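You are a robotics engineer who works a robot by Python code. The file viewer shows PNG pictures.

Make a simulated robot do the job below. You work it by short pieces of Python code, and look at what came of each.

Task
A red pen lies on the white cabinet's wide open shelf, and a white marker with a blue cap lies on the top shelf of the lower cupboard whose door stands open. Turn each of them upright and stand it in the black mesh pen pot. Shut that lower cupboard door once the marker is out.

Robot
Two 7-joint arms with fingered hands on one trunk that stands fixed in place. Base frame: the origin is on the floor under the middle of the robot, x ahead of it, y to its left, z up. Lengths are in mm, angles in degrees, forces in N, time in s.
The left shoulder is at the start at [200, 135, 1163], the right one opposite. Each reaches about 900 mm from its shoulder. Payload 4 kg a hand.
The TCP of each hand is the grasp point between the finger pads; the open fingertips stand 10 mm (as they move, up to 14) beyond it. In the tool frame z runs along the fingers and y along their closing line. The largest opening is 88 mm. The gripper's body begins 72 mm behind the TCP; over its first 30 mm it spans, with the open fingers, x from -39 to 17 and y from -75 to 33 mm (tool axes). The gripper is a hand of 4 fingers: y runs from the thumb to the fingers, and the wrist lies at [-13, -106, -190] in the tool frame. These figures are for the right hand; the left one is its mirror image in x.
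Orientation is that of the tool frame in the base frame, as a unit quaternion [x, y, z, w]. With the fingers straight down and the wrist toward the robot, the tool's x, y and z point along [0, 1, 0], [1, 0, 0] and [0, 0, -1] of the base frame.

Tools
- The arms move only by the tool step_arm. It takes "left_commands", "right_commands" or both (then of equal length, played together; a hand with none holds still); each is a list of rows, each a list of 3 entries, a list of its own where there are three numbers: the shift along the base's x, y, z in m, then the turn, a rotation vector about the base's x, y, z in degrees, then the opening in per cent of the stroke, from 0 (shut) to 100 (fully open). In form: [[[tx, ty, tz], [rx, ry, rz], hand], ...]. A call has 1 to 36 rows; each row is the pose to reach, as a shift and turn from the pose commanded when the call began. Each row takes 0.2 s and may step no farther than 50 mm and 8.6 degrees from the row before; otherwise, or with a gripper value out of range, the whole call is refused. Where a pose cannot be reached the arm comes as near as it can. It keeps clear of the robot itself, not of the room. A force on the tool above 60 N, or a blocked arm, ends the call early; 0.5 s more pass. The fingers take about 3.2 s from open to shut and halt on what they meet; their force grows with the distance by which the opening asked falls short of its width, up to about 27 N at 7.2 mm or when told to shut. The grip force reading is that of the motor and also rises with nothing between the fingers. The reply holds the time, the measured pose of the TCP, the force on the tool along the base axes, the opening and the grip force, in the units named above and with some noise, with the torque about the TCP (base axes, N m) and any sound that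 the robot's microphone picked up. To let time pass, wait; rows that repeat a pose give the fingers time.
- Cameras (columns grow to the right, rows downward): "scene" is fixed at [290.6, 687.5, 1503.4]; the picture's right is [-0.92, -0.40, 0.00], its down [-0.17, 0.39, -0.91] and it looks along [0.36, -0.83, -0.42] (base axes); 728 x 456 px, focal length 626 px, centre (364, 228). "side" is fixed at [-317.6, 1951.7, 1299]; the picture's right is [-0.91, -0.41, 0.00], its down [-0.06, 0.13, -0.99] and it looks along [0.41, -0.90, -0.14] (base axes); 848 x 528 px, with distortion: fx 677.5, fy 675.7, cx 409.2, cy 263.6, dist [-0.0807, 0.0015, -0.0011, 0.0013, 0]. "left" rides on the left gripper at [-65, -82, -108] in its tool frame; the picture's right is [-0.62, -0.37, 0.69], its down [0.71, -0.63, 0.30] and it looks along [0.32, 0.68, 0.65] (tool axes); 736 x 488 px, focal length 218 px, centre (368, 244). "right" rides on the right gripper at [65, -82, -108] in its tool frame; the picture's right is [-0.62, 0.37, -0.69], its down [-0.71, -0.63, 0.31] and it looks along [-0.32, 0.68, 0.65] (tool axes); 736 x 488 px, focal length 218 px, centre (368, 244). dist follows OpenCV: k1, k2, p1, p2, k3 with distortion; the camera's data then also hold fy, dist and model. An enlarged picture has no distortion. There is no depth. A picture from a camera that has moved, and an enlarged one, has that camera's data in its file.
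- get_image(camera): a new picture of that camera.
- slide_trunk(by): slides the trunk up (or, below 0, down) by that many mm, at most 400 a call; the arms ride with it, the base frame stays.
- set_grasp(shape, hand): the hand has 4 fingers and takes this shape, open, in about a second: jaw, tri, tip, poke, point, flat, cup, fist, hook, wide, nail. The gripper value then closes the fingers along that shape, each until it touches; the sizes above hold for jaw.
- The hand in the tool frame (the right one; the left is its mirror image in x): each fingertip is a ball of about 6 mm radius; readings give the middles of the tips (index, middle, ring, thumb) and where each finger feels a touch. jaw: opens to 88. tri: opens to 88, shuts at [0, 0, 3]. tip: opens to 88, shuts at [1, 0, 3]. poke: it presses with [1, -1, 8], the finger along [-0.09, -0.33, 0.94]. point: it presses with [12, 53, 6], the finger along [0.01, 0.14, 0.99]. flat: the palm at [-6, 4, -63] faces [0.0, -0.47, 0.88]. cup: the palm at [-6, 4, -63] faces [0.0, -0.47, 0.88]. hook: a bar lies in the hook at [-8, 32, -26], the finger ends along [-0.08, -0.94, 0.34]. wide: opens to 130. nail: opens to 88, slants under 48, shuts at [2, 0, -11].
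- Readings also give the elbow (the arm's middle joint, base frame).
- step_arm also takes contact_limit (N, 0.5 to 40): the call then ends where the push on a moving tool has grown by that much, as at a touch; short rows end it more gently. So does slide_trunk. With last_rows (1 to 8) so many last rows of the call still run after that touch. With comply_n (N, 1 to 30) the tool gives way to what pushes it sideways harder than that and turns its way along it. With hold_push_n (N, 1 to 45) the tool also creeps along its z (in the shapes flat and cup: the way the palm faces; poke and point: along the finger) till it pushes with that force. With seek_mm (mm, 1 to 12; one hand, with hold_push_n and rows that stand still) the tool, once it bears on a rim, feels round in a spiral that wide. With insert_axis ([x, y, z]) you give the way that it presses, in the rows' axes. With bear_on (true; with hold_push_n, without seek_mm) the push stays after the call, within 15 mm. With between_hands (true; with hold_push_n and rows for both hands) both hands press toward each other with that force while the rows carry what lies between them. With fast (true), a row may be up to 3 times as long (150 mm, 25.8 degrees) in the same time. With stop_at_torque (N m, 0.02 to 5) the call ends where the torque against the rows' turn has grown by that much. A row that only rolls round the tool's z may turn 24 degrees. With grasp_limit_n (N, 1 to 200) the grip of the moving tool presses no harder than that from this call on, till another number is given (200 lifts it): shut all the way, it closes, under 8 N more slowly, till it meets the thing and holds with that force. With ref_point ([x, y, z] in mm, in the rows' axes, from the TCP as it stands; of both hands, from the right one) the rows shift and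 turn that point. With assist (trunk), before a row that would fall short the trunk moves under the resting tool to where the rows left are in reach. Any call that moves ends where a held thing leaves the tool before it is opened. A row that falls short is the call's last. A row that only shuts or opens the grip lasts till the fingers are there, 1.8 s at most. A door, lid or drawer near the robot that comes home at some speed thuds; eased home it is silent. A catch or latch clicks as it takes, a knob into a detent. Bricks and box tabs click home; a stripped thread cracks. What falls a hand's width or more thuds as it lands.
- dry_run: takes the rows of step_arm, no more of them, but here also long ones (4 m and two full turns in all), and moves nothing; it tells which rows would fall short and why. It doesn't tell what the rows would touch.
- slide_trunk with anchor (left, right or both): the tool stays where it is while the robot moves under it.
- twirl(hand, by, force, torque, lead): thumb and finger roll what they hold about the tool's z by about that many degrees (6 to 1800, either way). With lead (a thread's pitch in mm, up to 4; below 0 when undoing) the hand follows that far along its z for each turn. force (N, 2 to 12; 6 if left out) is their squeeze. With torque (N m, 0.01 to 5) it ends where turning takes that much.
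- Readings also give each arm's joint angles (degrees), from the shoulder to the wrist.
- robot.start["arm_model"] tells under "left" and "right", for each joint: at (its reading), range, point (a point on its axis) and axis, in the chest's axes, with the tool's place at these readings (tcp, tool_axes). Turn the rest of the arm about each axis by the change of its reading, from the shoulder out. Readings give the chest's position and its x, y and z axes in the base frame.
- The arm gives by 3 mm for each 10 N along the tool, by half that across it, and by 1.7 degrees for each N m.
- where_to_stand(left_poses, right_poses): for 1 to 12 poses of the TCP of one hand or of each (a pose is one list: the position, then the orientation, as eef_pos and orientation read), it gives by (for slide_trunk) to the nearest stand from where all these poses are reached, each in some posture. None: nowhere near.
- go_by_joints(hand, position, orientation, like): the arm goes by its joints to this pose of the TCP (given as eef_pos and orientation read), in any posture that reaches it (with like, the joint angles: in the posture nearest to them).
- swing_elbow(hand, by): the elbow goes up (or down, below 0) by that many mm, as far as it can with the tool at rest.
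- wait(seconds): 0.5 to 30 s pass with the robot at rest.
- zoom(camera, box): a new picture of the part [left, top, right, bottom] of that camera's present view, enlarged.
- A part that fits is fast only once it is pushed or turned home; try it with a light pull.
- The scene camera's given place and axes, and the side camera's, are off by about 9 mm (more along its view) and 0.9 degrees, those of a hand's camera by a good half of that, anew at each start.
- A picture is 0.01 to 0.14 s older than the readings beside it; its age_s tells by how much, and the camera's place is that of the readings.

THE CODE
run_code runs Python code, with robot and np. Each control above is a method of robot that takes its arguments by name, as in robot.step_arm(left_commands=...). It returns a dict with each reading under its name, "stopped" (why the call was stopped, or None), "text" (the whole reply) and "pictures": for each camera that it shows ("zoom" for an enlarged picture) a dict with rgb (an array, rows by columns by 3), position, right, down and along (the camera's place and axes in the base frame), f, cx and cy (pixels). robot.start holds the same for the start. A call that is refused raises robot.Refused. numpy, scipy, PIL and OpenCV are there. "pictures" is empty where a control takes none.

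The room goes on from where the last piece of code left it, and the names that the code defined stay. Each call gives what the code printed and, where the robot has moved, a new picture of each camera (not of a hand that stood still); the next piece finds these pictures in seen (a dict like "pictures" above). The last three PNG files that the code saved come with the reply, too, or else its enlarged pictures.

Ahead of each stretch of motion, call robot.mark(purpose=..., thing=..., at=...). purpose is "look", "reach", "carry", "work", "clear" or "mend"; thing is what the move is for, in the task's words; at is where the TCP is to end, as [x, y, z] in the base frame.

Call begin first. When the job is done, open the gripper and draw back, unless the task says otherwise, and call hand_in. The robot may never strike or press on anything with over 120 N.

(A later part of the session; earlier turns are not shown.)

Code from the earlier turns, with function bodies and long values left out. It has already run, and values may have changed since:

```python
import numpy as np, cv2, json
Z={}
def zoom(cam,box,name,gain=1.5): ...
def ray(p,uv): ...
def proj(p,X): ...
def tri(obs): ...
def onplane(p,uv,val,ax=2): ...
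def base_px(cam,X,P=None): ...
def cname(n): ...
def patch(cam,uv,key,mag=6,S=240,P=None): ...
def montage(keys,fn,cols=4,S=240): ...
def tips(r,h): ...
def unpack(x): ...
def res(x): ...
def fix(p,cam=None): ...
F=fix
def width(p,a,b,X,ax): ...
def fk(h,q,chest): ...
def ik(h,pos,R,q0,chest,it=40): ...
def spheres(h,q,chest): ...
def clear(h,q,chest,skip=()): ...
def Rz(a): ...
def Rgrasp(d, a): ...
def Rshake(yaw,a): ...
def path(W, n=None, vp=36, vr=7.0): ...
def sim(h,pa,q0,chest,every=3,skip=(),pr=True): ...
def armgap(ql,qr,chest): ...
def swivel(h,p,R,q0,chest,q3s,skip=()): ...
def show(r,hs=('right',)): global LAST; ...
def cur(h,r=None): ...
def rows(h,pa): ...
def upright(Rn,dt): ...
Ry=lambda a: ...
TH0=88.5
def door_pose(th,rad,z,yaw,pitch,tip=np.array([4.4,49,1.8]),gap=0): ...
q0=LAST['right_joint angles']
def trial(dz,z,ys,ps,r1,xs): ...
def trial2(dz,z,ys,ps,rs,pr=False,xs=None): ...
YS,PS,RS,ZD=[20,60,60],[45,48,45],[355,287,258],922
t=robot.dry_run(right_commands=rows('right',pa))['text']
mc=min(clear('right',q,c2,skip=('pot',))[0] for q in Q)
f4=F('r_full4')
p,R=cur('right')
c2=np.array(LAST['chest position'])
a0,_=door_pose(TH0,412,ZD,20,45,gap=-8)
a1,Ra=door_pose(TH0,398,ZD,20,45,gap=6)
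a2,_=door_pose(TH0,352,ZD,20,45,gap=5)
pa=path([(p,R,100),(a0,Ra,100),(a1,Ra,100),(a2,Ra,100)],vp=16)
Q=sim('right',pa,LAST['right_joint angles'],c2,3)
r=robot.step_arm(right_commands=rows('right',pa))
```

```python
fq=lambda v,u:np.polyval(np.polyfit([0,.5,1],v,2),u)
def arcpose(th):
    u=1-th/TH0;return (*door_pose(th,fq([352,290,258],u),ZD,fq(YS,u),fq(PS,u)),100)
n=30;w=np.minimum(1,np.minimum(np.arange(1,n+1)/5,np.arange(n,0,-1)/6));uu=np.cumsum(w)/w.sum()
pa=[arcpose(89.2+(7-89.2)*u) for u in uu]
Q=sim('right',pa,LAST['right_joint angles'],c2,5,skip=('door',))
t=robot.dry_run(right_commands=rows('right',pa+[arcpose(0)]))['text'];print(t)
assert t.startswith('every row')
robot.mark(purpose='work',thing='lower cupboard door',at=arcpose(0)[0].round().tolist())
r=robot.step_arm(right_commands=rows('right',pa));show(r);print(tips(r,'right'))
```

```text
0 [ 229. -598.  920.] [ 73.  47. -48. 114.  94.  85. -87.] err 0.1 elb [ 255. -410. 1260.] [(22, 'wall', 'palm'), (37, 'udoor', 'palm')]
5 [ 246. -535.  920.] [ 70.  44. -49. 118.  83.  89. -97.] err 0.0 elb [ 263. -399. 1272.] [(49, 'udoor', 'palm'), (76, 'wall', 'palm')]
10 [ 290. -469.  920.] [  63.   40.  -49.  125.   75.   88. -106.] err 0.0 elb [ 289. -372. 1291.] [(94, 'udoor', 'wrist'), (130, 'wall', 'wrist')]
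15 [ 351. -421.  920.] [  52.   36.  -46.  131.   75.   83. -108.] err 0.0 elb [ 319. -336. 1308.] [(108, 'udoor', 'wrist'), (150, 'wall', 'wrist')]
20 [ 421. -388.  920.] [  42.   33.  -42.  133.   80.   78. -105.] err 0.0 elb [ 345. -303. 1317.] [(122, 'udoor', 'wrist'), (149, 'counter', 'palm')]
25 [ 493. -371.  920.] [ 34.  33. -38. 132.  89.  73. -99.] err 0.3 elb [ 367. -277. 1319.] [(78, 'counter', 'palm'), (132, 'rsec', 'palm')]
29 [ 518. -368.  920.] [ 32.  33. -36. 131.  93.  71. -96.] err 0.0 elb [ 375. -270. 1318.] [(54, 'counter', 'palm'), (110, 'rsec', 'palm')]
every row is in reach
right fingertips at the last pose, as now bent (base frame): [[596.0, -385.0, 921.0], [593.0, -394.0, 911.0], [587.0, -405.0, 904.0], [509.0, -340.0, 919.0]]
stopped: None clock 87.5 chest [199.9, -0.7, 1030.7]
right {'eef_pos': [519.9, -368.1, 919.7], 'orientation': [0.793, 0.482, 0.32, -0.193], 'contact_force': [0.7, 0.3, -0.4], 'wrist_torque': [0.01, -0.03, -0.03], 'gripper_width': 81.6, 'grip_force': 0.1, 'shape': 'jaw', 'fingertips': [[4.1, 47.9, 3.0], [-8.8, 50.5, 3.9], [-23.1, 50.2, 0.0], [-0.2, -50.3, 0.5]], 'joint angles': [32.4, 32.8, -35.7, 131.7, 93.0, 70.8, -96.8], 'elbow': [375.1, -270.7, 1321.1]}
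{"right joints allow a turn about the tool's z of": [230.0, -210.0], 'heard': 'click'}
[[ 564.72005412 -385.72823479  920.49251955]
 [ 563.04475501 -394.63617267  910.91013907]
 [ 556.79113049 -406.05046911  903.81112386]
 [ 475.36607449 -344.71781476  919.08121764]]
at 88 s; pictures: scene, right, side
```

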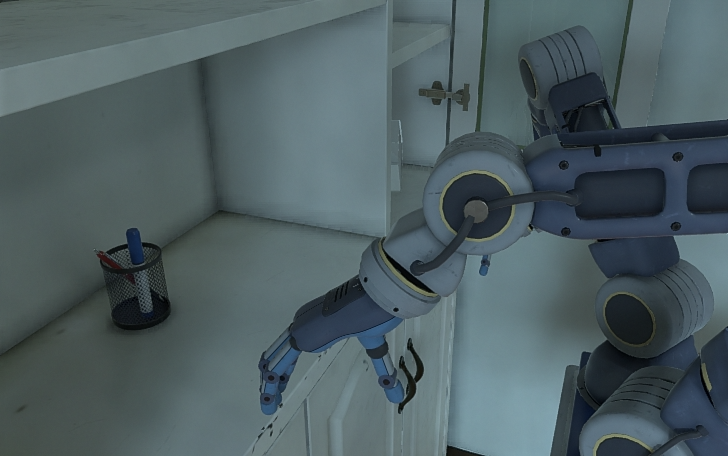

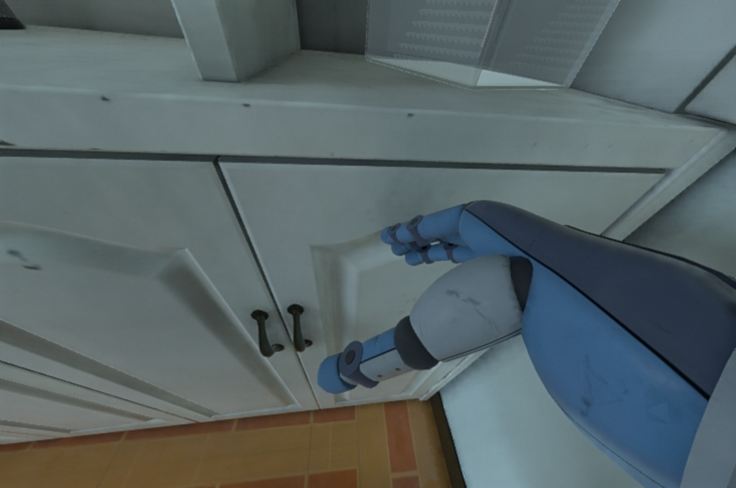

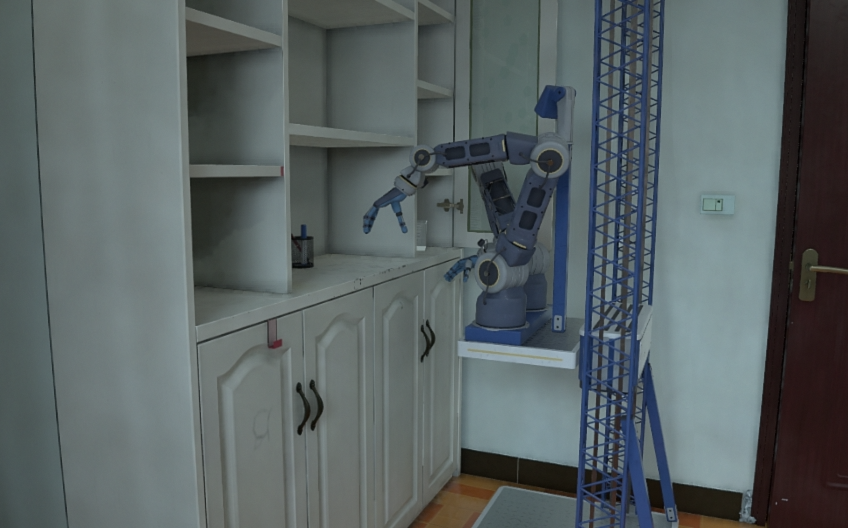

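```python
zoom('right',[150,120,330,240],'r_d1',1.7)
zoom('scene',[370,300,490,440],'sc_d1',1.9)
zoom('side',[370,240,500,380],'sd_d1',1.7)
```

```text
r_d1 {'position': array([ 434. , -354.1, 1042.9]), 'right': array([-0.1002, -0.9925,  0.07  ]), 'down': array([-0.6978,  0.0199, -0.716 ]), 'along': array([ 0.7092, -0.1207, -0.6945]), 'f': 885.5, 'cx': 888.5, 'cy': 504.3, 'age_s': 0.032, 'rgb': (488, 736, 3)}
sc_d1 {'position': array([ 290.6,  687.5, 1503.4]), 'right': array([-0.9178, -0.397 ,  0.    ]), 'down': array([-0.1682,  0.3888, -0.9058]), 'along': array([ 0.3596, -0.8314, -0.4236]), 'f': 2040.4, 'cx': 149.0, 'cy': -234.5, 'age_s': 0.029, 'rgb': (456, 728, 3)}
sd_d1 {'position': array([-317.6, 1951.7, 1299. ]), 'right': array([-0.911 , -0.4125,  0.    ]), 'down': array([-0.0567,  0.1252, -0.9905]), 'along': array([ 0.4086, -0.9023, -0.1375]), 'f': 2534.4, 'cx': 327.0, 'cy': 88.4, 'age_s': 0.032, 'rgb': (527, 848, 3)}
at 91 s; pictures: r_d1.png, sc_d1.png, sd_d1.png
```

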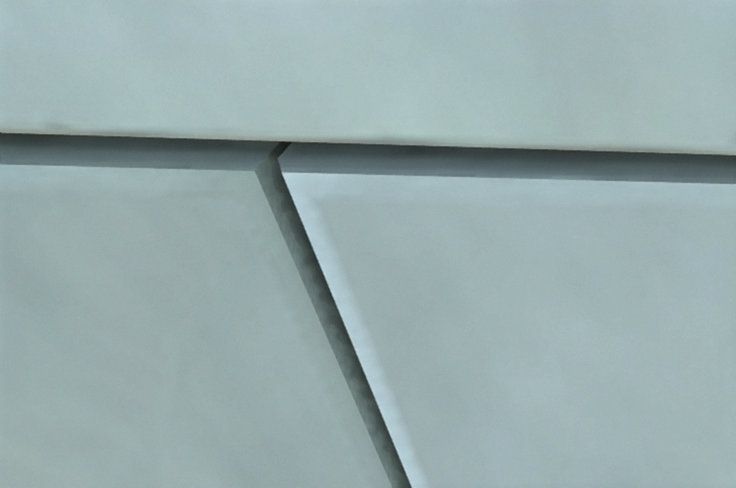

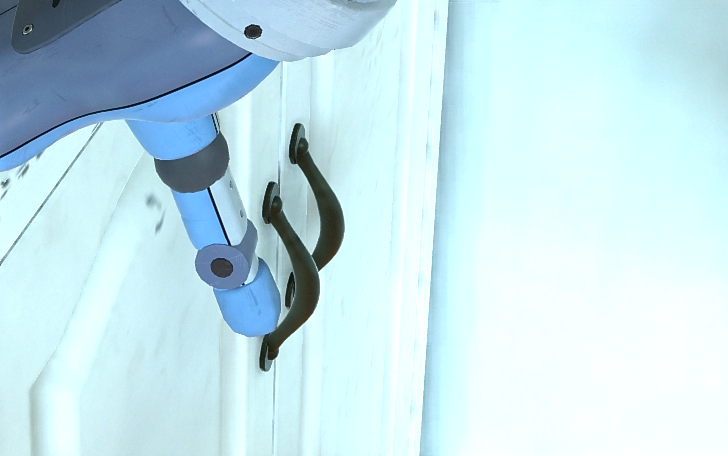

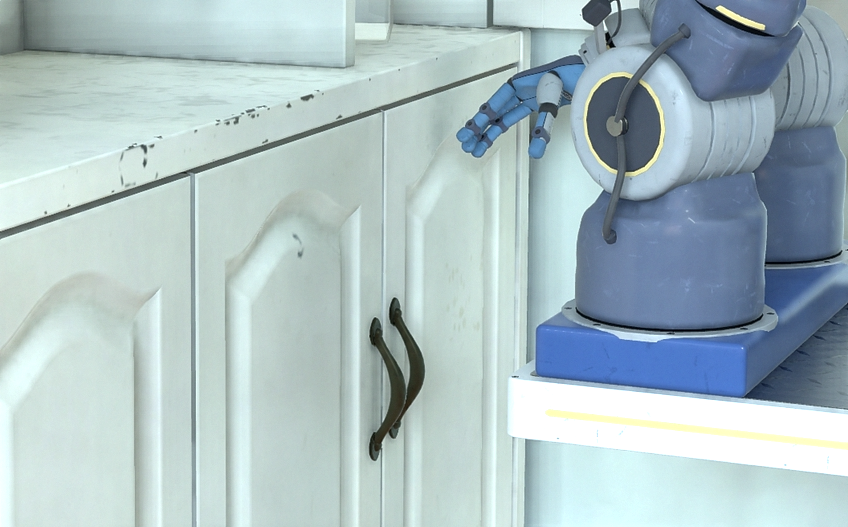

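```python
p,R=cur('right');e=p+[-110,-30,10]
pa=path([(p,R,100),(e,R,100)],vp=28);Q=sim('right',pa,LAST['right_joint angles'],c2,3,skip=('door',))
assert min(clear('right',q,c2,skip=('door',))[0][0] for q in Q)>40 and robot.dry_run(right_commands=rows('right',pa))['text'].startswith('every row')
robot.mark(purpose='clear',thing='lower cupboard door',at=e.round().tolist())
r=robot.step_arm(right_commands=rows('right',pa));show(r)
zoom('scene',[50,190,230,340],'sc_a',1.9)
zoom('side',[260,190,402,280],'sd_a',1.9)
```

```text
0 [ 513. -370.  920.] [ 33.  33. -36. 132.  92.  71. -97.] err 0.0 elb [ 371. -273. 1319.] [(60, 'counter', 'palm'), (115, 'rsec', 'palm')]
3 [ 454. -386.  926.] [  39.   32.  -40.  133.   85.   76. -100.] err 0.0 elb [ 350. -292. 1321.] [(119, 'counter', 'palm'), (128, 'udoor', 'wrist')]
6 [ 410. -398.  930.] [  45.   33.  -43.  133.   79.   80. -103.] err 0.1 elb [ 335. -307. 1320.] [(116, 'udoor', 'wrist'), (163, 'counter', 'palm')]
stopped: None clock 95.1 chest [199.7, -0.8, 1030.8]
right {'eef_pos': [409.5, -398.0, 928.9], 'orientation': [0.792, 0.482, 0.321, -0.192], 'contact_force': [0.0, 0.4, -0.5], 'wrist_torque': [-0.03, 0.02, -0.04], 'gripper_width': 81.6, 'grip_force': 0.1, 'shape': 'jaw', 'fingertips': [[4.1, 47.9, 3.0], [-8.8, 50.5, 3.9], [-23.1, 50.2, 0.0], [-0.2, -50.3, 0.5]], 'joint angles': [46.2, 32.8, -42.2, 132.6, 78.2, 79.9, -103.3], 'elbow': [332.1, -310.4, 1319.8]}
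{"right joints allow a turn about the tool's z of": [250.0, -200.0]}
sc_a {'position': array([ 290.6,  687.5, 1503.4]), 'right': array([-0.9178, -0.397 ,  0.    ]), 'down': array([-0.1682,  0.3888, -0.9058]), 'along': array([ 0.3596, -0.8314, -0.4236]), 'f': 1904.3, 'cx': 1045.0, 'cy': 115.5, 'age_s': 0.014, 'rgb': (456, 728, 3)}
sd_a {'position': array([-317.6, 1951.7, 1299. ]), 'right': array([-0.911 , -0.4125,  0.    ]), 'down': array([-0.0567,  0.1252, -0.9905]), 'along': array([ 0.4086, -0.9023, -0.1375]), 'f': 3935.5, 'cx': 880.7, 'cy': 430.6, 'age_s': 0.024, 'rgb': (527, 848, 3)}
at 97 s; pictures: scene, right, side, sc_a.png, sd_a.png
```

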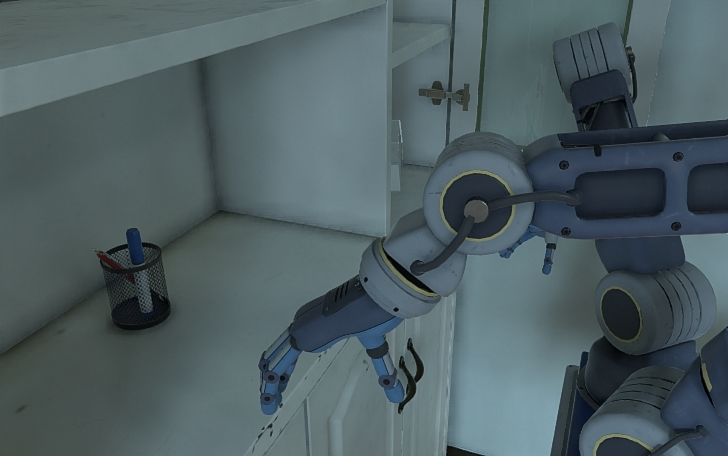

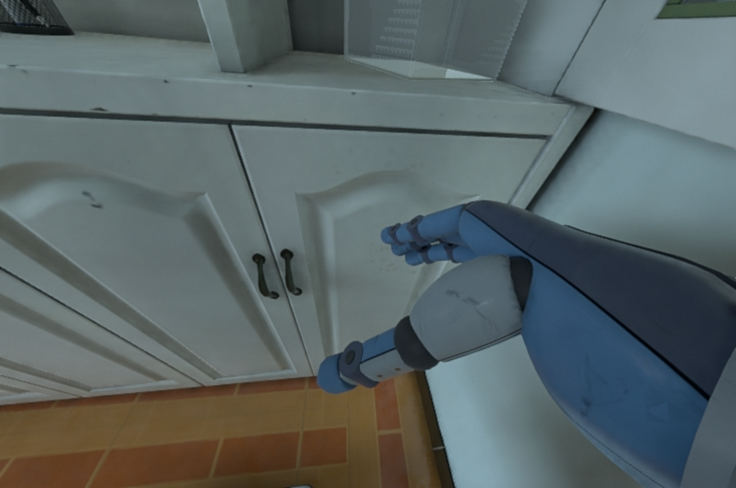

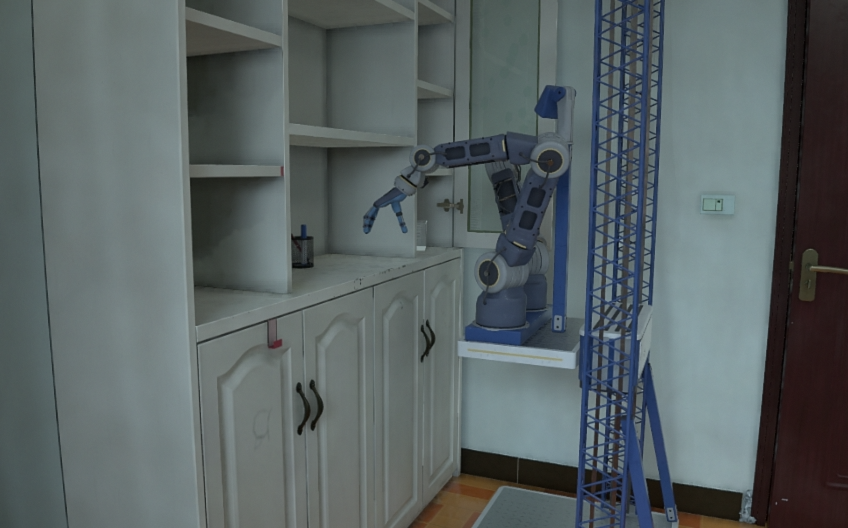

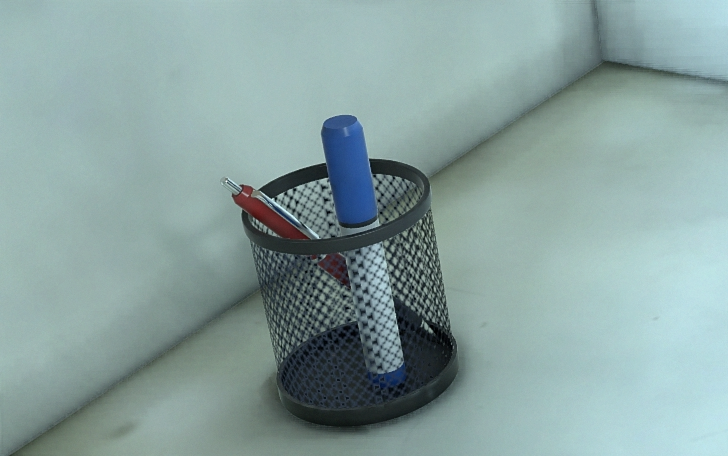

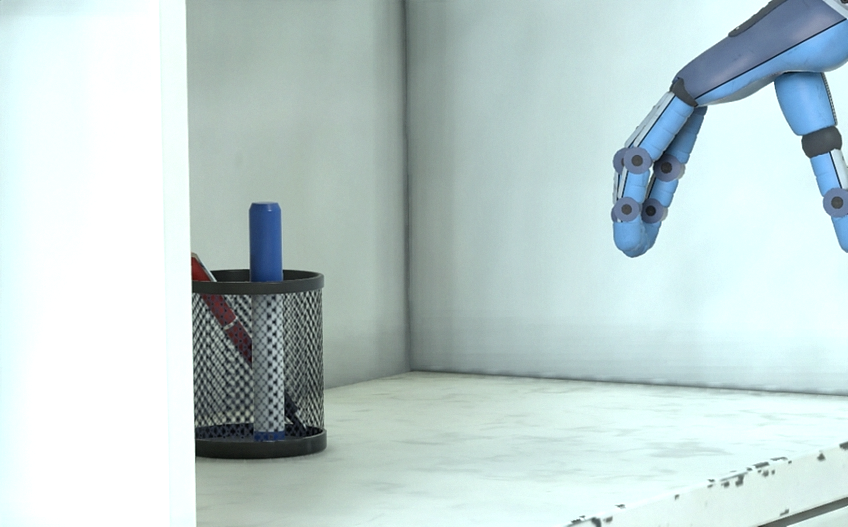

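Request:
hand_in()

```text
Handed in.
```

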